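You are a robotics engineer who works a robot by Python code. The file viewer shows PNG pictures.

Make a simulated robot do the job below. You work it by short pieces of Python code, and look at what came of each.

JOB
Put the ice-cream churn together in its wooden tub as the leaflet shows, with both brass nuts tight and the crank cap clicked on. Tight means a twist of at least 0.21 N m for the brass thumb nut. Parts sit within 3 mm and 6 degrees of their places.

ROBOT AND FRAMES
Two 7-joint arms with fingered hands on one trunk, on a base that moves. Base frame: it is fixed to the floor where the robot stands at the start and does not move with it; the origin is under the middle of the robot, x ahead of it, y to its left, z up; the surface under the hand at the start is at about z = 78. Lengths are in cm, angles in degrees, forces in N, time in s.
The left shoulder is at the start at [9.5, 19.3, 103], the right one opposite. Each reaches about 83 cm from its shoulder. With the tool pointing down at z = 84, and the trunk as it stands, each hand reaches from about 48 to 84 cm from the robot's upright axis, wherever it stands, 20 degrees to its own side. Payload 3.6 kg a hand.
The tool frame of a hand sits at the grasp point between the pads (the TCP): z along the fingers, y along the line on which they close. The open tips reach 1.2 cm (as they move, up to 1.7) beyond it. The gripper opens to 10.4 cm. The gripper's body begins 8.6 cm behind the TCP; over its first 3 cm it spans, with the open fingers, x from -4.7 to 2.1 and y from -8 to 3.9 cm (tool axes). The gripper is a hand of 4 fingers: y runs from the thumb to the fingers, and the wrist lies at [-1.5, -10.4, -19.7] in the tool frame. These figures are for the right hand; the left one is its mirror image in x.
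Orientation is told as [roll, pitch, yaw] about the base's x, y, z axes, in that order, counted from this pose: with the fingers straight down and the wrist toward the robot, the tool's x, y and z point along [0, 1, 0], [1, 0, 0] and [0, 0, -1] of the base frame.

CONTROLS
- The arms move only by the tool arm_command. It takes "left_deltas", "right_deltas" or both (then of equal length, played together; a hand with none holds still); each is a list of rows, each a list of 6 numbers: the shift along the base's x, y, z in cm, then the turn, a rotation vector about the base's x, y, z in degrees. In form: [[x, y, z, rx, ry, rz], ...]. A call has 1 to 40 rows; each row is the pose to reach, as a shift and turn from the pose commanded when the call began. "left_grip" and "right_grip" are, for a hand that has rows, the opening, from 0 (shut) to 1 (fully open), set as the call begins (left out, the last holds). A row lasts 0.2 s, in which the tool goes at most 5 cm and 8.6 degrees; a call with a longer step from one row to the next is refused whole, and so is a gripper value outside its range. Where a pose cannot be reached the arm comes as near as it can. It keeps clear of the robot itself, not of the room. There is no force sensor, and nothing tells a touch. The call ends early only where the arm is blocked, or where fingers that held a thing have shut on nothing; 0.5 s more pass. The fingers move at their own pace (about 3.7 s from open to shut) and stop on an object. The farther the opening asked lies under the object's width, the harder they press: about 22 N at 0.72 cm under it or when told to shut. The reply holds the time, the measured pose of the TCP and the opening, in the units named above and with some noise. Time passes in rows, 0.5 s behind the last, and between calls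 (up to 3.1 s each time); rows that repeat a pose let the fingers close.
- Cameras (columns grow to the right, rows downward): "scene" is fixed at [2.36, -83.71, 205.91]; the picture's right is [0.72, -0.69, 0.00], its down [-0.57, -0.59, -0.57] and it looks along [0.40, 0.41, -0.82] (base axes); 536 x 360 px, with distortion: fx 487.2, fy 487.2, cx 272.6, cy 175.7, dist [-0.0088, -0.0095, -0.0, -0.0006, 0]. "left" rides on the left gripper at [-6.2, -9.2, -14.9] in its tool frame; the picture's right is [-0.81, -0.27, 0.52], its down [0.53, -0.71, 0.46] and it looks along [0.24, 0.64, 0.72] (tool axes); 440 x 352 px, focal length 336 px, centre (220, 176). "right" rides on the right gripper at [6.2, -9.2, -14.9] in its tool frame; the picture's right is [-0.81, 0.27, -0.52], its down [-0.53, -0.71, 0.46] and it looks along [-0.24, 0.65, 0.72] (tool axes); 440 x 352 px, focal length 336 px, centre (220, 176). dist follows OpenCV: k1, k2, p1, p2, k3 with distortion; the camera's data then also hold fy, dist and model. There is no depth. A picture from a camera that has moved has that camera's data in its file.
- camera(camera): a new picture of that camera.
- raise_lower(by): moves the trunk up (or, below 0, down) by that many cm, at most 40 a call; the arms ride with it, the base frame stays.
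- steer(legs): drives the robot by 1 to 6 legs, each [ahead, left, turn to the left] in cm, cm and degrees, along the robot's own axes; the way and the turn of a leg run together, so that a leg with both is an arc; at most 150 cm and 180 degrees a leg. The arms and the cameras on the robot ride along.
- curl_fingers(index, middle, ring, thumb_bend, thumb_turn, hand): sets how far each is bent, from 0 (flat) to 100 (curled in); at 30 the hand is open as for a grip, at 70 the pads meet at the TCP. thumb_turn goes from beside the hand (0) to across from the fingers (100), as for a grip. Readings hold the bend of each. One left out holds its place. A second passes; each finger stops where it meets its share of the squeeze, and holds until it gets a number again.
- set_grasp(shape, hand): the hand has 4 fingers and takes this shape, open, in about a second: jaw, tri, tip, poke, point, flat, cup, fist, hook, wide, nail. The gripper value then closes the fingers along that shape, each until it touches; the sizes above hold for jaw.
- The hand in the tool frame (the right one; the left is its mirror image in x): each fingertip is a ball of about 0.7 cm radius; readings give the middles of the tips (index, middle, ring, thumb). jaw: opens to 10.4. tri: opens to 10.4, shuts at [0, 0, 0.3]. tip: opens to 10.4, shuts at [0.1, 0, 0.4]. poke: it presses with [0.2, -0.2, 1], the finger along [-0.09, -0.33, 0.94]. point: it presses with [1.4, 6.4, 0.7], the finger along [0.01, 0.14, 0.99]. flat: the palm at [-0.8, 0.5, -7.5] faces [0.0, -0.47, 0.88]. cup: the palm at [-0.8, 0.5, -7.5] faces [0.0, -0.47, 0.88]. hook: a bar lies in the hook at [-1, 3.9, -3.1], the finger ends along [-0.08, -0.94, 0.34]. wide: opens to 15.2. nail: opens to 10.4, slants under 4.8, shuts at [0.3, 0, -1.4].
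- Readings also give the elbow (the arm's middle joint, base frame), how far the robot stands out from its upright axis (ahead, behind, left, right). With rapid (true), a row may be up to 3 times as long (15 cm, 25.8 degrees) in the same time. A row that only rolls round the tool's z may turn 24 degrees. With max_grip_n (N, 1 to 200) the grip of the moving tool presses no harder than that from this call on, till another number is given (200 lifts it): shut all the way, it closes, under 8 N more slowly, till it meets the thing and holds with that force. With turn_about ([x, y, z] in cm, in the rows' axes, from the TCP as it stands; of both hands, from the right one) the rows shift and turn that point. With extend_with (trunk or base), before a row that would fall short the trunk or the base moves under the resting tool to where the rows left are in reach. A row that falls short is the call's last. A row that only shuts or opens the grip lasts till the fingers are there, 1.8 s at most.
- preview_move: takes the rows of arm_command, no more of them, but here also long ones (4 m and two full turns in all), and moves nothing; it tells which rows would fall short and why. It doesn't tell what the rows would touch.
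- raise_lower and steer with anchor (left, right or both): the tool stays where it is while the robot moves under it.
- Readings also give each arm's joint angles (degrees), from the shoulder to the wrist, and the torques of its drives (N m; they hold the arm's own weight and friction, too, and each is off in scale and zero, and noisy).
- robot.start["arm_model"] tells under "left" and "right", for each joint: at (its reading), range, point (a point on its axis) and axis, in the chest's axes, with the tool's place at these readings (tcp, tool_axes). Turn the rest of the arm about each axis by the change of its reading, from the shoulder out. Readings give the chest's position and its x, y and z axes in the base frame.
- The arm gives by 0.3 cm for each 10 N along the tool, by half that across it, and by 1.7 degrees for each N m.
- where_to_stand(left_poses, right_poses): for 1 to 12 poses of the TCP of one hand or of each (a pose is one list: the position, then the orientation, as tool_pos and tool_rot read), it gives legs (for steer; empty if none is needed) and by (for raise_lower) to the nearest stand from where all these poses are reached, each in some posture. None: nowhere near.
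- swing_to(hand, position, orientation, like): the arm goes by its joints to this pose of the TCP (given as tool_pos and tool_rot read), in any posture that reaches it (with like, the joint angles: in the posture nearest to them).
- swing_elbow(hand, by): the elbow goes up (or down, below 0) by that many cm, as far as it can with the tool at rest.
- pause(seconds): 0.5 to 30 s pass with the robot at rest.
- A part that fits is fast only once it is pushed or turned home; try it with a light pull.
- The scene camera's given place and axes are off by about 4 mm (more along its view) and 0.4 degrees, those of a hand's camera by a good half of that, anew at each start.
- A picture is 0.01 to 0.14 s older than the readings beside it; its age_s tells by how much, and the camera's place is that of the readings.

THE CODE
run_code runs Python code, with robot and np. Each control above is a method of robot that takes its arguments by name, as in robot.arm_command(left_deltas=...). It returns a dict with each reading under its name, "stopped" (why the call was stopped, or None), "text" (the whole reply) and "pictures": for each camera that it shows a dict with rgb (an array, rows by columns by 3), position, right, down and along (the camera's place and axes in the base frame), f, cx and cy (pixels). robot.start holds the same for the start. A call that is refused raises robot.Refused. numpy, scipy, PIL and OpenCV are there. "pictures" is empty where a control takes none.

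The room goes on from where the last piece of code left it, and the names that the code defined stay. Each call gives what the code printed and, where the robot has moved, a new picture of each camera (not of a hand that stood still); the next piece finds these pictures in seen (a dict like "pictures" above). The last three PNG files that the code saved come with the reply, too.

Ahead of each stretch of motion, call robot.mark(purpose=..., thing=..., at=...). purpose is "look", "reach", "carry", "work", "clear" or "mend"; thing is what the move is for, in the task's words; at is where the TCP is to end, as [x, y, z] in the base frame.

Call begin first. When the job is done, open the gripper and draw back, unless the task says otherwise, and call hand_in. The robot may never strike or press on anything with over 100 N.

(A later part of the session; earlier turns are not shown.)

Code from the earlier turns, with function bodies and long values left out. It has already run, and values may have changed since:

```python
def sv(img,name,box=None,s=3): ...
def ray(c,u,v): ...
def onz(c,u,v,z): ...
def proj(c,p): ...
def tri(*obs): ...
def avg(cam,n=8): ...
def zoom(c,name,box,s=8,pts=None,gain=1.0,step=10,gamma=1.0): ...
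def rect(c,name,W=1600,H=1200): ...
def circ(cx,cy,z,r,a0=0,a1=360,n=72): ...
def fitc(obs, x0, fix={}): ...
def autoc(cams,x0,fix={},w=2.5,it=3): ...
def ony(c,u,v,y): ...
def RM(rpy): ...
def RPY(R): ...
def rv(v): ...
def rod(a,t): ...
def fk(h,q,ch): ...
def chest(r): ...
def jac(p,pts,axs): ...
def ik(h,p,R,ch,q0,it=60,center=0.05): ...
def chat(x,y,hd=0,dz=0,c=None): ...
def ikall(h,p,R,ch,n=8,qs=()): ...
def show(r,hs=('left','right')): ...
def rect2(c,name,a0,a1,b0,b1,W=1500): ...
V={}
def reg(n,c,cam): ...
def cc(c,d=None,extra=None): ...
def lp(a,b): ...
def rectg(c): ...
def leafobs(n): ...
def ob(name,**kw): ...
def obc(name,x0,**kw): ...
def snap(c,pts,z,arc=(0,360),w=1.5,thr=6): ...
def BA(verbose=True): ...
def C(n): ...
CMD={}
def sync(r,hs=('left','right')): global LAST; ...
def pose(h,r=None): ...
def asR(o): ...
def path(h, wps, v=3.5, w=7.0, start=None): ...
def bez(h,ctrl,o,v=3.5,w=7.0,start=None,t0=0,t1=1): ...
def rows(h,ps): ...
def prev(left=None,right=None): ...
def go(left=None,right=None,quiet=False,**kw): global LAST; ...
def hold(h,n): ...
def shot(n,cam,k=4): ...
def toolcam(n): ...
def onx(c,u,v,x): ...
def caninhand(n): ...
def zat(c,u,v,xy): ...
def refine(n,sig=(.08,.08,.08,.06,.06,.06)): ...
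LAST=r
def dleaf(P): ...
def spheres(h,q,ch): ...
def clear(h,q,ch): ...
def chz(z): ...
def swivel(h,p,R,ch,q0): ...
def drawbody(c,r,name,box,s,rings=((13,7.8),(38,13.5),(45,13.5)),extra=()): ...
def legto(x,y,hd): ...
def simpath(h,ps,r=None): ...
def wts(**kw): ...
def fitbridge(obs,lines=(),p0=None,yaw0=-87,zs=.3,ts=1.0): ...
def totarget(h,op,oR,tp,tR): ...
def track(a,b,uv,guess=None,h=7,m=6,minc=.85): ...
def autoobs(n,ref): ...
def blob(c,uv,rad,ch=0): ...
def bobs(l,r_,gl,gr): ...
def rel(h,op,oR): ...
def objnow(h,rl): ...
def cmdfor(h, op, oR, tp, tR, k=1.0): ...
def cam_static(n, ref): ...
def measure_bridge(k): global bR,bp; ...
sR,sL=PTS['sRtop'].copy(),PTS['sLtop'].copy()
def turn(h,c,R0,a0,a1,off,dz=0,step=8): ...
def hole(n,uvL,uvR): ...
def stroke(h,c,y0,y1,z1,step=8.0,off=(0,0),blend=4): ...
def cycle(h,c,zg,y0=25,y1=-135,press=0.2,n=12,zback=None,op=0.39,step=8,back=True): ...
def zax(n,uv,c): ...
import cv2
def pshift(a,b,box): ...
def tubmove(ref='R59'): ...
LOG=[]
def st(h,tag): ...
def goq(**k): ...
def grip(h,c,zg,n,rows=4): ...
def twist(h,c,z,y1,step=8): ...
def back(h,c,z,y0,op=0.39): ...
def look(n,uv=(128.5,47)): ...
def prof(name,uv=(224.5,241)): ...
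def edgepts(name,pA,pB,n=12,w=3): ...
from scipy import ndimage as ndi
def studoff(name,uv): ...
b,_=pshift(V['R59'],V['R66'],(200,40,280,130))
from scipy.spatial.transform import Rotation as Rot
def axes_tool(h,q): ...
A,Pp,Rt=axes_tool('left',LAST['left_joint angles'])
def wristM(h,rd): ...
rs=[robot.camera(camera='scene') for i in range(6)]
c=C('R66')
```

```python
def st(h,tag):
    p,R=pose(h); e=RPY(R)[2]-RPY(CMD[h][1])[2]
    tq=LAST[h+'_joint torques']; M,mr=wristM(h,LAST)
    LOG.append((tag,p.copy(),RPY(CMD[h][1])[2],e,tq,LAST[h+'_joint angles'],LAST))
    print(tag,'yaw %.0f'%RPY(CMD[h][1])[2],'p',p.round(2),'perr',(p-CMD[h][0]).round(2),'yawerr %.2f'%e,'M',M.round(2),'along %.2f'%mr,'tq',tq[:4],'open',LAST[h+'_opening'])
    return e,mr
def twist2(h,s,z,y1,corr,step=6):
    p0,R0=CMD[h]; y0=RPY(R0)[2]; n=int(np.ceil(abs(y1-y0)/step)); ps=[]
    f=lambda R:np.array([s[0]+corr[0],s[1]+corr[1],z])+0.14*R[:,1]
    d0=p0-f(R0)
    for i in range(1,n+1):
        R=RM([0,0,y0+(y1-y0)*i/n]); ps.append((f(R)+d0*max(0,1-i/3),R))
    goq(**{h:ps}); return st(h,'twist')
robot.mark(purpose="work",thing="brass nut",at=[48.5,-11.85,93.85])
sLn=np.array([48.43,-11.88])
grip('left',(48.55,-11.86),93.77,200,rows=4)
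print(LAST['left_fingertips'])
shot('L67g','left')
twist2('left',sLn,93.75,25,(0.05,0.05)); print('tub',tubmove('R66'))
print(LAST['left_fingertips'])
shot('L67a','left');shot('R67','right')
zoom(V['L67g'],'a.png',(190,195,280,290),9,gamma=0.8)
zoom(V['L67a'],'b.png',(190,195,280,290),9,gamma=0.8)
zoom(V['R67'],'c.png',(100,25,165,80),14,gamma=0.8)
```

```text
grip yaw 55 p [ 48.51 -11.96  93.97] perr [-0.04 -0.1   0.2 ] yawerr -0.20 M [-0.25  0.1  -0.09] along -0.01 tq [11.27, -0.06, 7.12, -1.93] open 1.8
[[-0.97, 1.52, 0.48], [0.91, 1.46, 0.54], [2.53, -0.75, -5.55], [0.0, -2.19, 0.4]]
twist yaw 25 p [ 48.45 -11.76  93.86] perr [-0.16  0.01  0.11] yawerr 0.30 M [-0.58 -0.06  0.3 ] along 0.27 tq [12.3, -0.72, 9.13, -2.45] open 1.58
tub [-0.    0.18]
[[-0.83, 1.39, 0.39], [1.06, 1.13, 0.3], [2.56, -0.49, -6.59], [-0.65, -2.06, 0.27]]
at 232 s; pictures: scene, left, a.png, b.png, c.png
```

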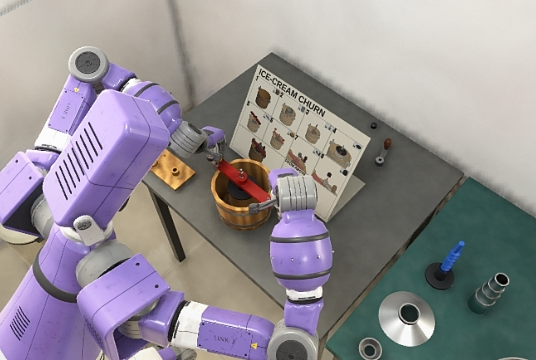

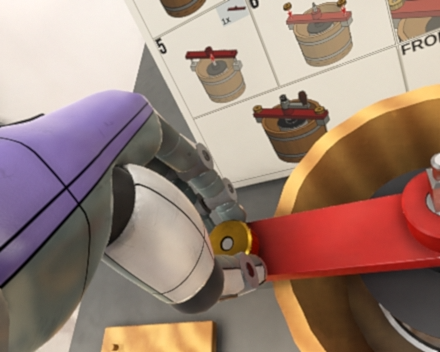

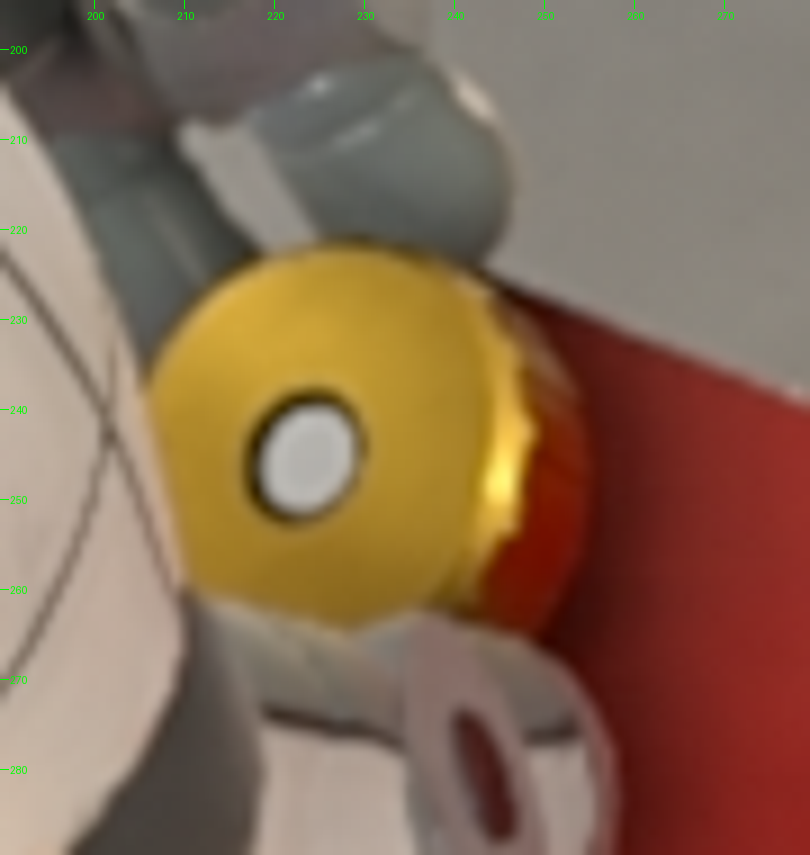

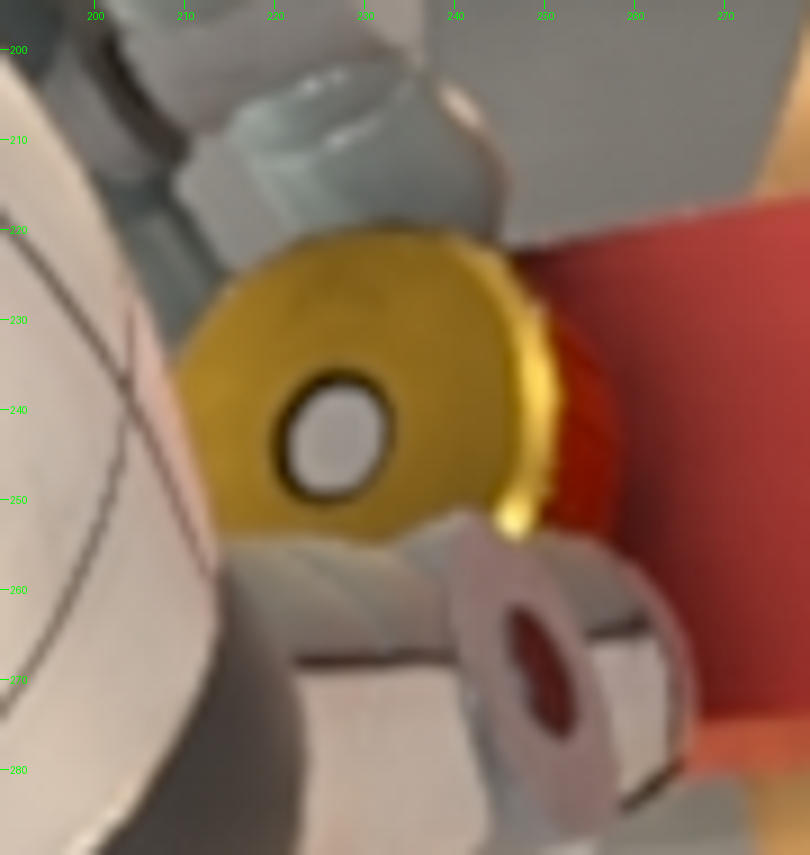

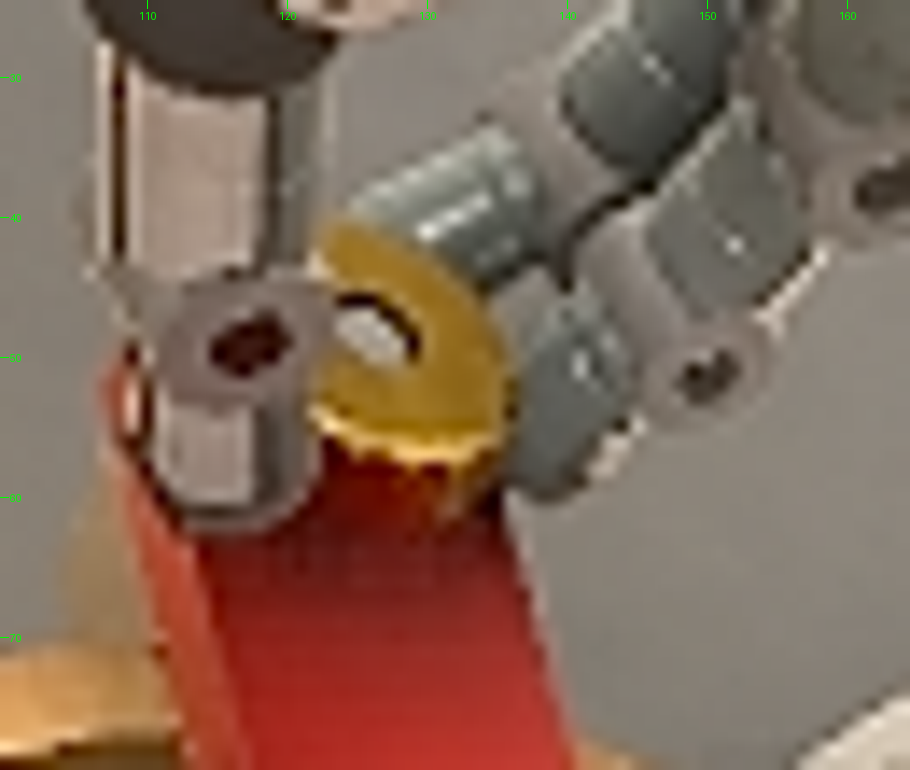

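```python
twist2('left',sLn,93.72,5,(0.08,0.05),step=5); print('tub',tubmove('R66'))
print(LAST['left_fingertips'])
shot('L68','left');shot('R68','right')
zoom(V['L68'],'b.png',(190,195,280,290),9,gamma=0.8)
zoom(V['R68'],'c.png',(100,25,165,80),14,gamma=0.8)
```

```text
twist yaw 5 p [ 48.82 -11.51  93.77] perr [0.17 0.31 0.05] yawerr 0.80 M [ 0.75 -0.59  0.42] along 0.04 tq [10.36, -2.83, 10.66, 2.06] open 1.37
tub [0.09 0.27]
[[-0.87, 1.23, 0.37], [1.09, 0.73, 0.1], [2.55, -0.39, -6.64], [1.46, -0.52, -0.44]]
at 233 s; pictures: scene, left, b.png, c.png
```

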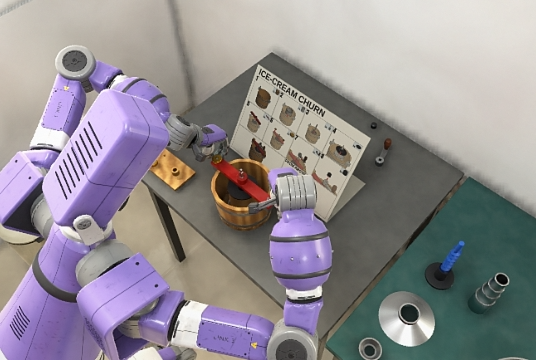

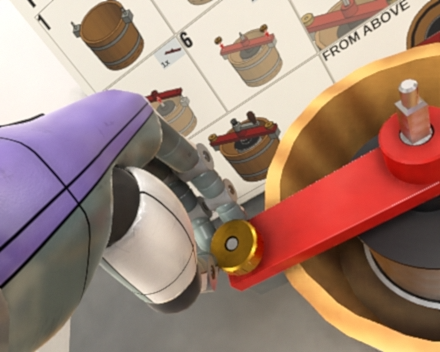

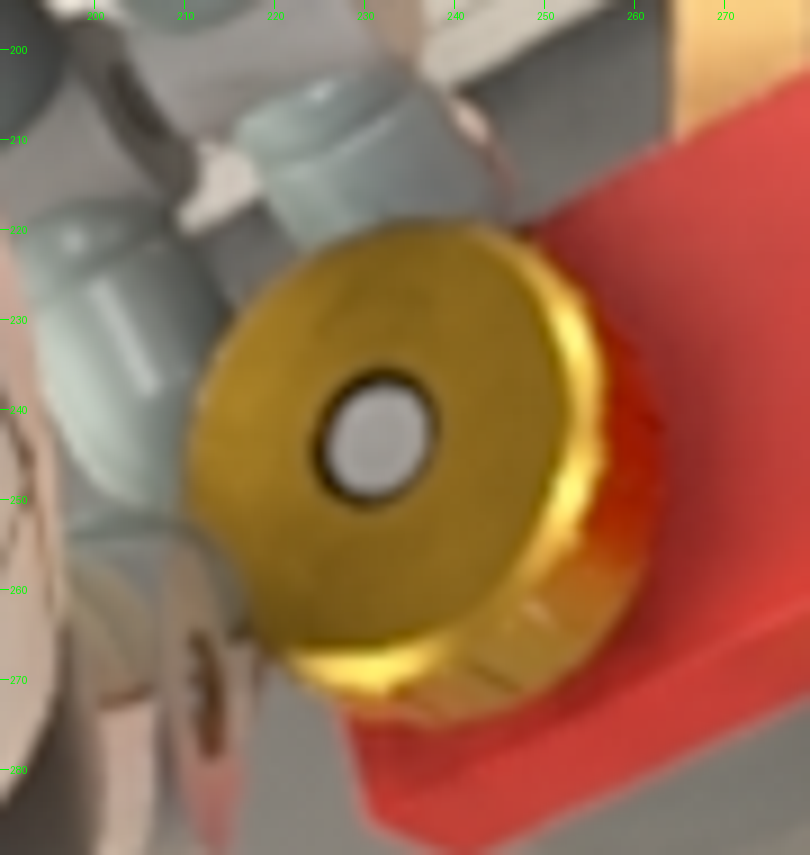

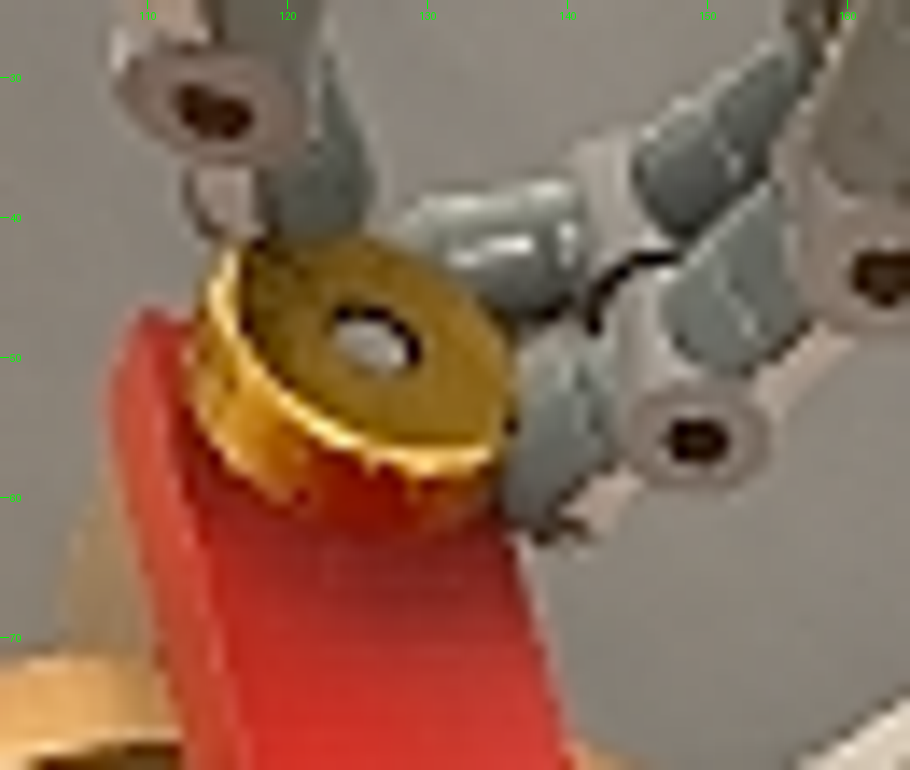

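```python
for L in LOG[-9:]: print(L[0],round(L[2]),L[6]['left_fingertips'],L[6]['left_bend'])
robot.mark(purpose="mend",thing="brass nut",at=[48.55,-11.83,93.7])
p0,R0=CMD['left']
pu=np.array([48.6,-11.83,93.62])
ps=[(p0,R0)]*5+[(p0+(pu-p0)*k/3,RM([0,0,5+k*5])) for k in (1,2,3)]
goq(left=ps,left_grip=0.42); st('left','open'); print(LAST['left_fingertips'])
print('tub',tubmove('R66'))
shot('L69','left');shot('R69','right')
a=studoff('L69',(225,242)); print(onz(toolcam('L69'),*a,pose('left')[0][2]-93.92),onz(C('L69'),*a,93.92))
zoom(V['L69'],'b.png',(190,195,280,290),9,gamma=0.8)
zoom(V['R69'],'c.png',(95,25,165,80),14,gamma=0.8)
```

```text
twist -140 [[-0.94, 1.72, 0.4], [0.87, 1.69, 0.37], [2.49, -0.39, -6.45], [0.06, -1.76, 0.35]] [62.0, 62.0, 100.0, 63.0, 100.0]
back 55 [[-0.91, 2.83, 0.4], [0.77, 2.68, 0.44], [2.57, -0.68, -5.6], [0.03, -2.86, 0.32]] [54.0, 54.0, 95.0, 55.0, 100.0]
grip 55 [[-0.81, 1.5, 0.4], [0.93, 1.45, 0.37], [2.47, -0.62, -6.35], [0.09, -2.14, 0.3]] [63.0, 64.0, 100.0, 59.0, 100.0]
twist -42 [[-0.89, 1.63, 0.5], [0.95, 1.42, 0.44], [2.64, -0.4, -6.51], [-0.18, -2.03, 0.4]] [62.0, 65.0, 100.0, 60.0, 100.0]
twist -140 [[-0.96, 1.62, 0.52], [0.9, 1.38, 0.43], [2.64, -0.4, -6.51], [-0.05, -1.95, 0.25]] [62.0, 64.0, 100.0, 60.0, 100.0]
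back 55 [[-0.89, 2.63, 0.34], [0.79, 2.77, 0.33], [2.53, -0.75, -5.55], [-0.05, -2.72, 0.16]] [54.0, 55.0, 95.0, 53.0, 100.0]
grip 55 [[-0.97, 1.52, 0.48], [0.91, 1.46, 0.54], [2.53, -0.75, -5.55], [0.0, -2.19, 0.4]] [63.0, 63.0, 95.0, 60.0, 100.0]
twist 25 [[-0.83, 1.39, 0.39], [1.06, 1.13, 0.3], [2.56, -0.49, -6.59], [-0.65, -2.06, 0.27]] [64.0, 68.0, 100.0, 60.0, 98.0]
twist 5 [[-0.87, 1.23, 0.37], [1.09, 0.73, 0.1], [2.55, -0.39, -6.64], [1.46, -0.52, -0.44]] [66.0, 71.0, 100.0, 64.0, 100.0]
open yaw 20 p [ 48.46 -11.86  93.67] perr [-0.14 -0.03  0.05] yawerr 0.00 M [-0.41 -0.02 -0.1 ] along -0.07 tq [11.43, -1.26, 8.94, -2.3] open 4.35
[[-0.72, 2.97, 0.41], [0.86, 2.94, 0.4], [2.44, -0.69, -5.58], [-0.27, -2.64, 0.29]]
tub [ 4.15 -4.6 ]
L69 stud [225. 242.] hole [225. 242.] off [0. 0.]
[-0.   -0.08 -0.25] [ 48.39 -11.89  93.92]
at 236 s; pictures: scene, left, b.png, c.png
```

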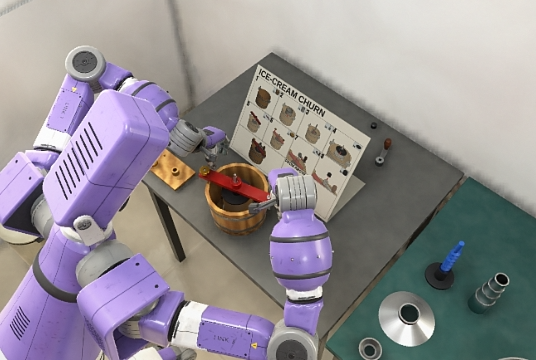

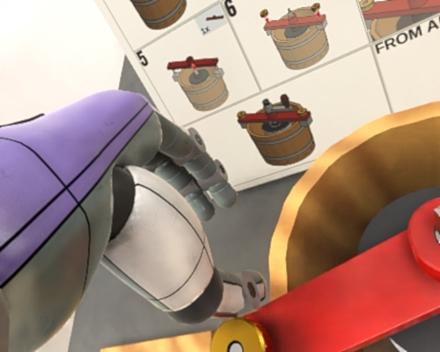

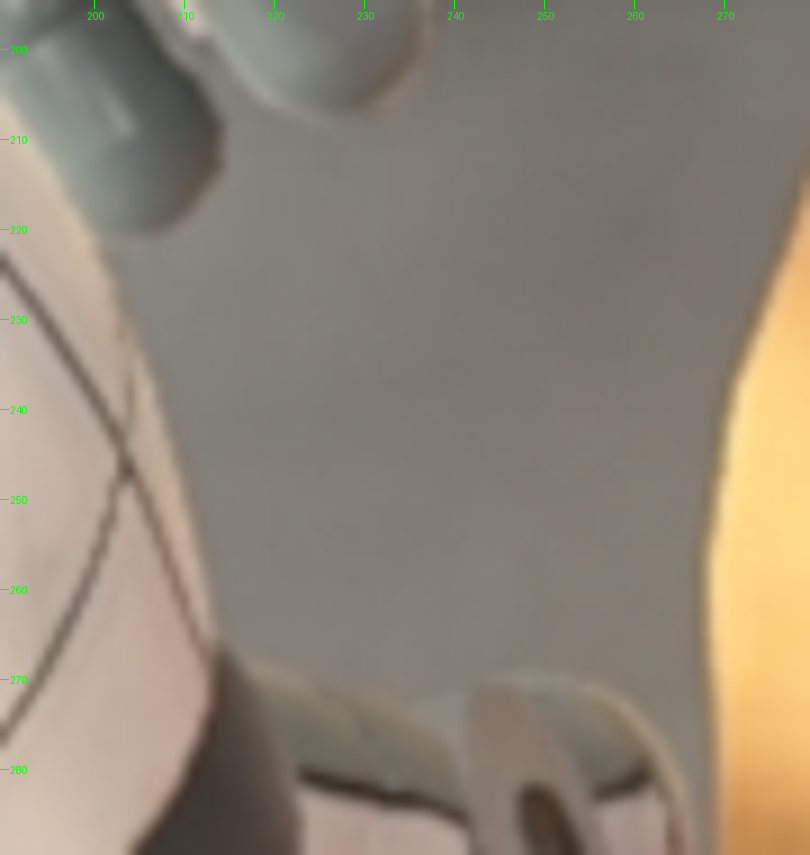

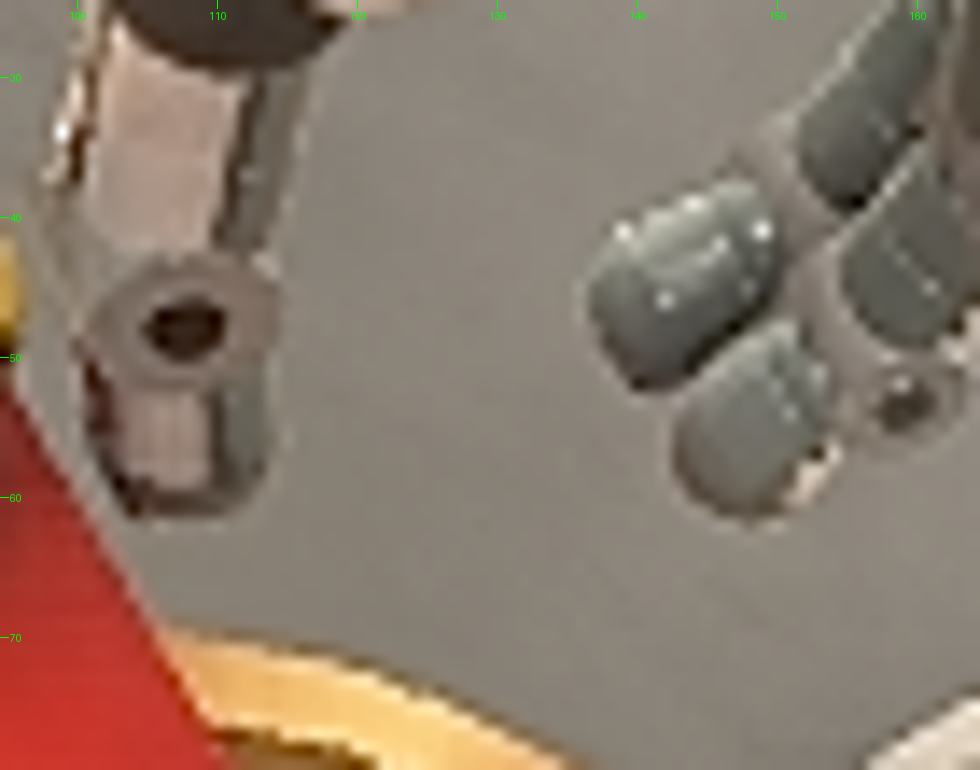

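```python
cam_static('R69','R39')
sv(V['R69']['rgb'],'a.png'); sv(V['L69']['rgb'],'b.png')
shot('S69','scene'); zoom(V['S69'],'c.png',(140,130,300,270),6)
print(pshift(V['R39'],V['R69'],(215,20,300,90)))
```

```text
R69 image shift [ 0.42 -0.08]
(array([-0.11, -0.12]), 0.7686812160927572)
at 236 s; pictures: a.png, b.png, c.png
```

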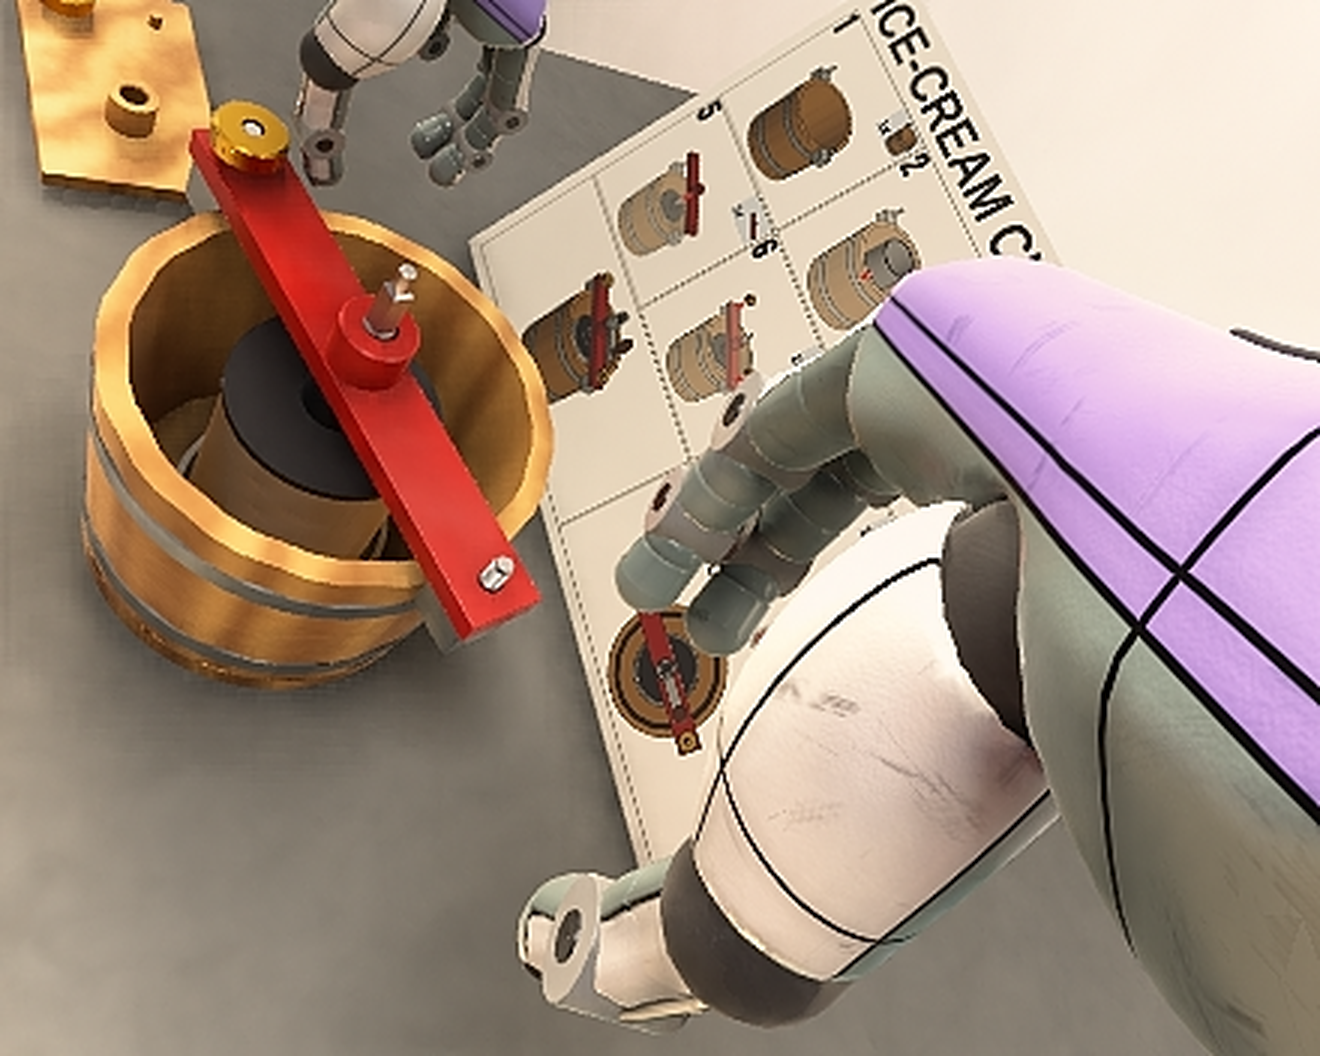

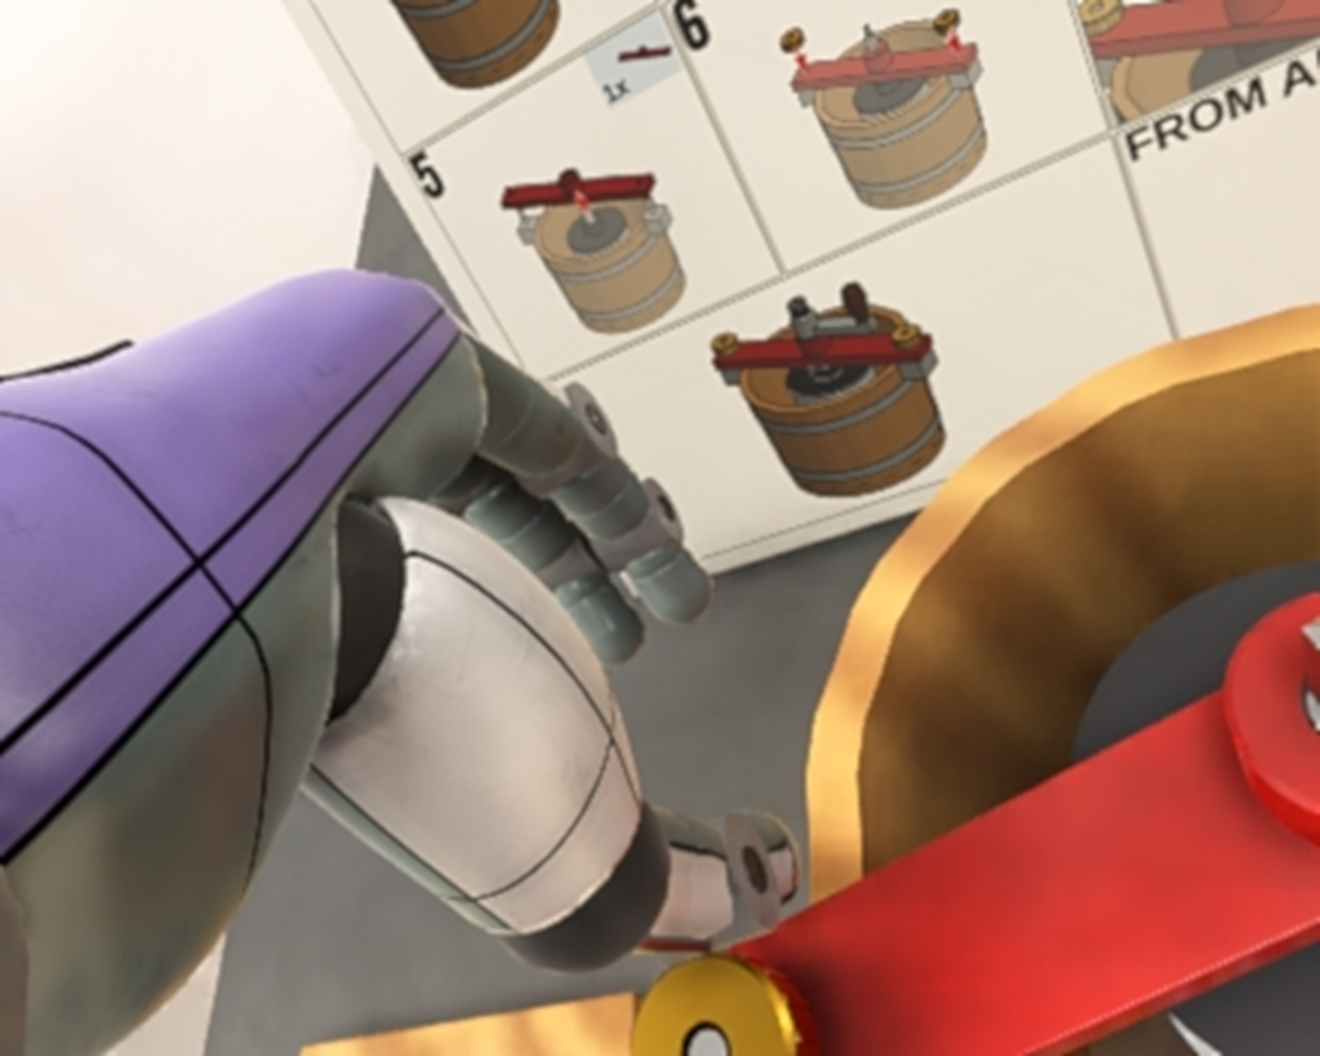

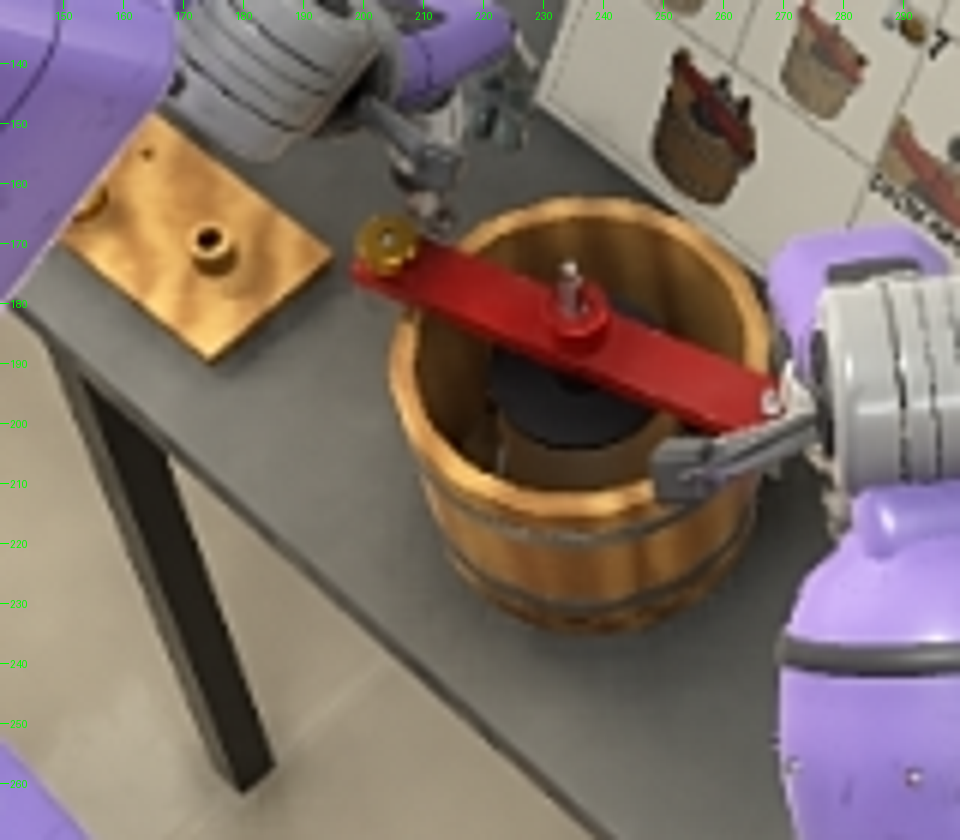

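```python
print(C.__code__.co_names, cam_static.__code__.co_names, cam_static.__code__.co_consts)
print({k:(v if k!='rgb' else None) for k,v in C('R69').items()})
zoom(V['R69'],'a.png',(60,20,115,70),14)
zoom(V['R69'],'b.png',(140,170,195,220),14)
zoom(V['R69'],'c.png',(105,80,160,135),14)
```

```text
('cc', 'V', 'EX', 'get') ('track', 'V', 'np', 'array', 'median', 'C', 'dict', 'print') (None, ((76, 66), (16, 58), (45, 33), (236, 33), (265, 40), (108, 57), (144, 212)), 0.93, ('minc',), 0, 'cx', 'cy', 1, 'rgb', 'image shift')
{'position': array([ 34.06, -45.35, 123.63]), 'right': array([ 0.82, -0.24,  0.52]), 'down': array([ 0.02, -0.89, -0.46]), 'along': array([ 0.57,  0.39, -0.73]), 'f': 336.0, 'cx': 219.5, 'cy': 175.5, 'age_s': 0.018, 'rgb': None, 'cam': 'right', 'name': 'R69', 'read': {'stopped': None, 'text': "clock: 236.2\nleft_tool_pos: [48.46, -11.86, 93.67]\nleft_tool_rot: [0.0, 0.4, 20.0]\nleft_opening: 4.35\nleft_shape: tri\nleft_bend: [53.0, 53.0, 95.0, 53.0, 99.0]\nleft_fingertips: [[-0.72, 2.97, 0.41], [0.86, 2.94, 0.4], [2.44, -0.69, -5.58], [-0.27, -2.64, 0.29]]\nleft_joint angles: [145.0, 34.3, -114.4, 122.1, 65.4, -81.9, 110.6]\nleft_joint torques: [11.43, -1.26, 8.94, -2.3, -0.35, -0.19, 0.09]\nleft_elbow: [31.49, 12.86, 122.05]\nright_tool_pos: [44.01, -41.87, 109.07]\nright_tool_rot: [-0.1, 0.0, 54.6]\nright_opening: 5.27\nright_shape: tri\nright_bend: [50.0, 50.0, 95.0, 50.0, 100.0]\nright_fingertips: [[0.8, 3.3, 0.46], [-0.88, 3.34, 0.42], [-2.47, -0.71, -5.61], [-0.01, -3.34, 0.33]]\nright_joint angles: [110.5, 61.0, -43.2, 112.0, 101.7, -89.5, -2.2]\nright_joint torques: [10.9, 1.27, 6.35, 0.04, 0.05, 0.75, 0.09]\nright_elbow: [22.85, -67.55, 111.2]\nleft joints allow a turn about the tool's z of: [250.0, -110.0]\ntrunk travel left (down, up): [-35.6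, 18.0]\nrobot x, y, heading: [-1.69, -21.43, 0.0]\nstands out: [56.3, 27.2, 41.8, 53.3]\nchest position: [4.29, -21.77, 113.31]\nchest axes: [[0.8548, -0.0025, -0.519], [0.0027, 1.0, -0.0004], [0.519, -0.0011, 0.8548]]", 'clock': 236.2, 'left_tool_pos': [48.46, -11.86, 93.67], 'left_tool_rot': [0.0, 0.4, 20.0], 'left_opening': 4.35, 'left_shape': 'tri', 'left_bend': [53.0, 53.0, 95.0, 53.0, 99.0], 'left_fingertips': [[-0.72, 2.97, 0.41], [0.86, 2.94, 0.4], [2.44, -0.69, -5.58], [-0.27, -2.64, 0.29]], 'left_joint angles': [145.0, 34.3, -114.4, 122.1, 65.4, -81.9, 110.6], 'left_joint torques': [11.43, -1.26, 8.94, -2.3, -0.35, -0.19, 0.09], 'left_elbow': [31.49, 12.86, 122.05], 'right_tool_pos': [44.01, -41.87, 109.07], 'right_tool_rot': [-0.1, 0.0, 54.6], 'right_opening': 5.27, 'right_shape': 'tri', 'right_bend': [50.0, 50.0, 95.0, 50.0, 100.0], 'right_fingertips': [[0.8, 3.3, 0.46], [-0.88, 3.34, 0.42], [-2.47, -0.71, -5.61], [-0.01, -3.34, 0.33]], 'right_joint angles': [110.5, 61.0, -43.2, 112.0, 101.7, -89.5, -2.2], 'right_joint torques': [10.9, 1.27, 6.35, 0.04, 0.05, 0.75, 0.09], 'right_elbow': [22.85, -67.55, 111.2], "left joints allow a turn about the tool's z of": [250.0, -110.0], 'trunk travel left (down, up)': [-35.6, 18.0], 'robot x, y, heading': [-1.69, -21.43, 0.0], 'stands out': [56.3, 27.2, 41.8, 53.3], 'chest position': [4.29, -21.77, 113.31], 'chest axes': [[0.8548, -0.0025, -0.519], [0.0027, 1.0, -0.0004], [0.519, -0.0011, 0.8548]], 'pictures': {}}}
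at 236 s; pictures: a.png, b.png, c.png
```

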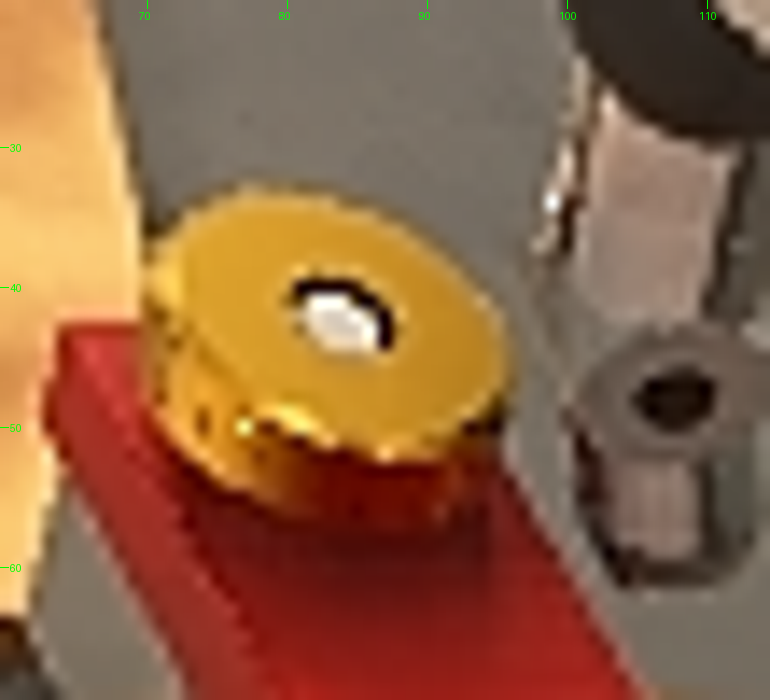

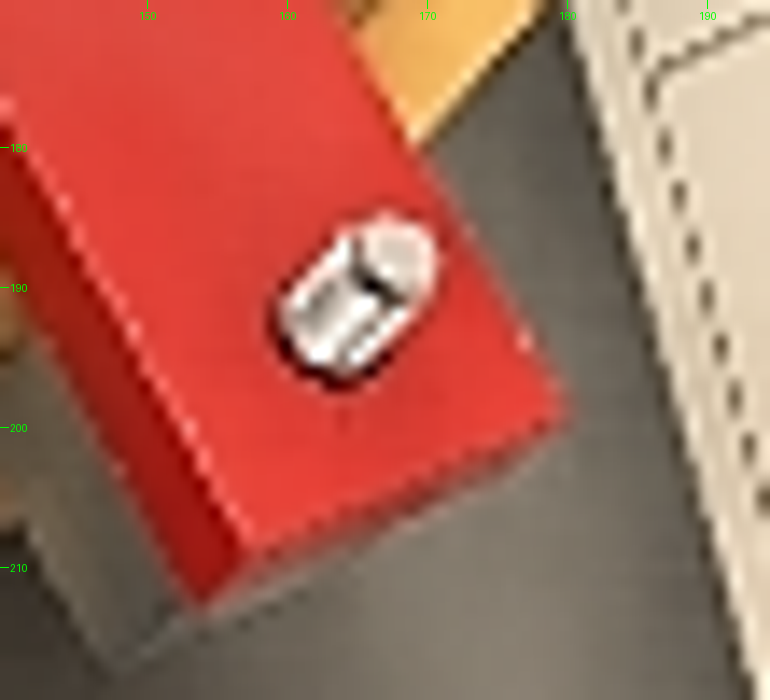

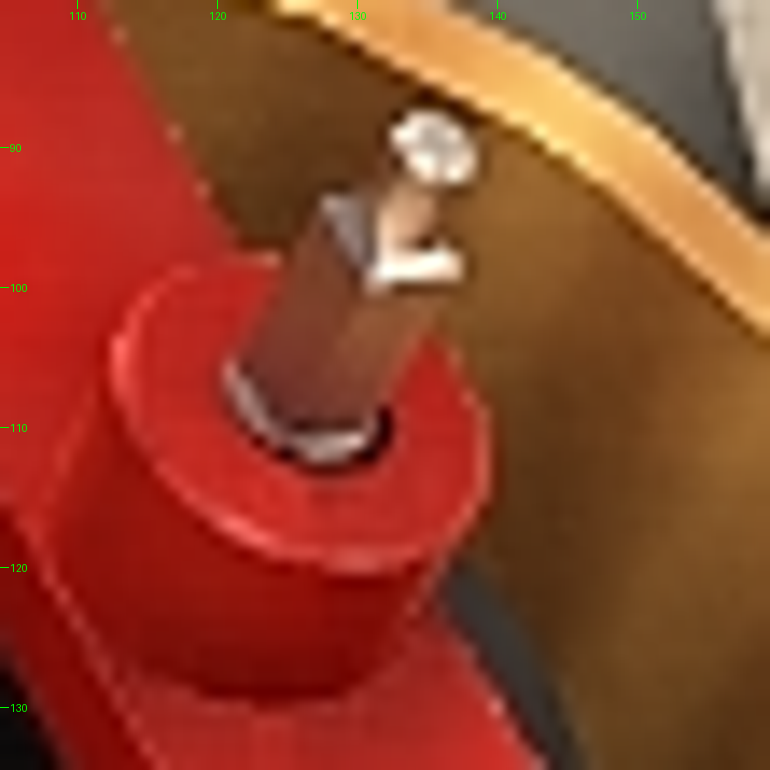

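```python
def cs(n,ref='R39'):
    s1,_=pshift(V[ref],V[n],(215,15,300,90)); s2,_=pshift(V[ref],V[n],(5,12,58,70))
    s=(s1+s2)/2; c=dict(C(ref)); c['cx']+=s[0]; c['cy']+=s[1]; c['rgb']=V[n]['rgb']; print(n,'shift',s1.round(2),s2.round(2)); return c
c=cs('R69')
a=onz(c,83.9,42.4,93.92); b=onz(c,167.9,187.8,93.9); p=onz(c,135.4,90.0,97.9)
print(a,b,p,np.linalg.norm(a-b),(a+b)/2,np.degrees(np.arctan2(*(b-a)[1::-1])))
print(onz(C('L69'),235.7,348.3,93.92), tri((c,83.9,42.4),(C('L69'),235.7,348.3)))
c6=cs('R66'); print(onz(c6,163.8,192.2,93.9),onz(c6,155.8,93,97.9))
for n,uv in ((55,(128.69,45.89)),(56,(128.68,45.91)),(58,(128.65,45.81)),(59,(128.61,46.77)),(60,(128.18,46.77))):
    cc_=cs('R%d'%n); print(min(((round(np.linalg.norm(proj(cc_,np.array([48.44,-11.96,z]))-uv),2),round(z,2)) for z in np.arange(93,95.5,0.01))))
pts=[]
for z,rr in ((93.98,1.3),(92.98,1.43),(92.7,1.43)):
    pts+= [proj(c,p) for p in circ(a[0],a[1],z,rr,n=30)]
zoom(V['R69'],'a.png',(60,20,115,70),16,pts=pts,gamma=0.7)
```

```text
R69 shift [-0.14  0.41] [-0.03 -0.49]
[ 43.19 -12.5   93.92] [ 50.21 -31.32  93.9 ] [ 46.61 -22.03  97.9 ] 20.07915579561906 [ 46.7  -21.91  93.91] -69.5371847225108
[ 43.29 -12.48  93.92] (array([ 43.26, -12.41,  93.81]), [0.04, 0.04])
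R66 shift [-0.2  0.3] [ 0.09 -0.94]
[ 49.62 -31.86  93.9 ] [ 48.89 -22.    97.9 ]
R55 shift [-0.21  0.32] [ 0.14 -0.63]
(np.float64(0.02), np.float64(94.52))
R56 shift [-0.13  0.45] [ 0.23 -0.53]
(np.float64(0.12), np.float64(94.53))
R58 shift [0.01 0.22] [ 0.1  -1.07]
(np.float64(0.04), np.float64(94.49))
R59 shift [0.09 0.61] [ 0.37 -0.56]
(np.float64(0.03), np.float64(94.4))
R60 shift [-0.36  0.14] [-0.06 -0.55]
(np.float64(0.07), np.float64(94.37))
at 236 s; pictures: a.png
```

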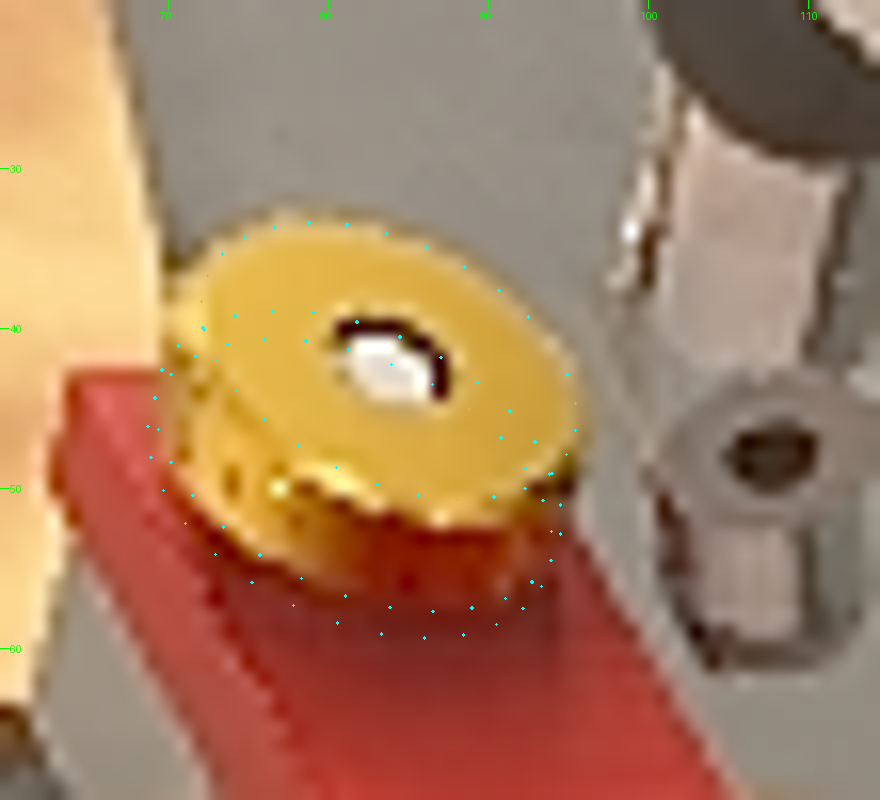

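```python
sL=np.array([43.24,-12.49,93.92]); sR=np.array([50.21,-31.32,93.9]); SY=-69.6
p0,R0=CMD['left']
Rg=RM([0,-3,28]); pg=np.array([sL[0],sL[1],93.62])+0.15*np.array([Rg[0,1],Rg[1,1],0])+np.array([0.05,0.03,0])
ps=[(p0+np.array([0.2,0.05,1.0]),R0),(p0+np.array([0.1,0,2.1]),RM([0,0,21])),(p0+np.array([-0.9,-0.1,2.9]),RM([0,-0.5,22])),
    (p0+np.array([-2.6,-0.3,3.1]),RM([0,-1.5,24])),(pg+np.array([0.9,0.1,2.9]),RM([0,-2.5,26])),(pg+np.array([0.05,0,2.3]),Rg),(pg+np.array([0,0,1.6]),Rg),(pg+np.array([0,0,0.9]),Rg),(pg+np.array([0,0,0.3]),Rg),(pg,Rg)]
print(prev(left=ps))
robot.mark(purpose="mend",thing="brass nut",at=[round(float(v),2) for v in pg])
goq(left=ps); st('left','open'); print(LAST['left_fingertips'])
shot('L70','left');shot('R70','right')
a=studoff('L70',(225,241)); print(onz(toolcam('L70'),*a,pose('left')[0][2]-93.92),onz(C('L70'),*a,93.92))
zoom(V['L70'],'b.png',(190,195,280,290),9,gamma=0.8)
zoom(V['R70'],'c.png',(45,15,125,75),12,gamma=0.8)
```

```text
every row is in reach
left fingertips at the last pose, as now bent (base frame): [[46.3, -11.7, 93.4], [45.5, -10.2, 93.4], [41.3, -10.7, 99.2], [41.1, -13.9, 93.2]]
open yaw 28 p [ 43.14 -12.37  93.65] perr [-0.28  0.02  0.03] yawerr 0.00 M [-0.41 -0.03 -0.06] along -0.04 tq [10.7, -0.71, 7.91, -1.97] open 4.48
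[[-0.72, 2.97, 0.41], [0.86, 2.94, 0.4], [2.44, -0.69, -5.58], [0.03, -2.94, 0.28]]
L70 stud [226.28 240.99] hole [225.83 240.59] off [0.45 0.4 ]
[-0.17  0.02 -0.27] [ 43.22 -12.52  93.92]
at 239 s; pictures: scene, left, b.png, c.png
```

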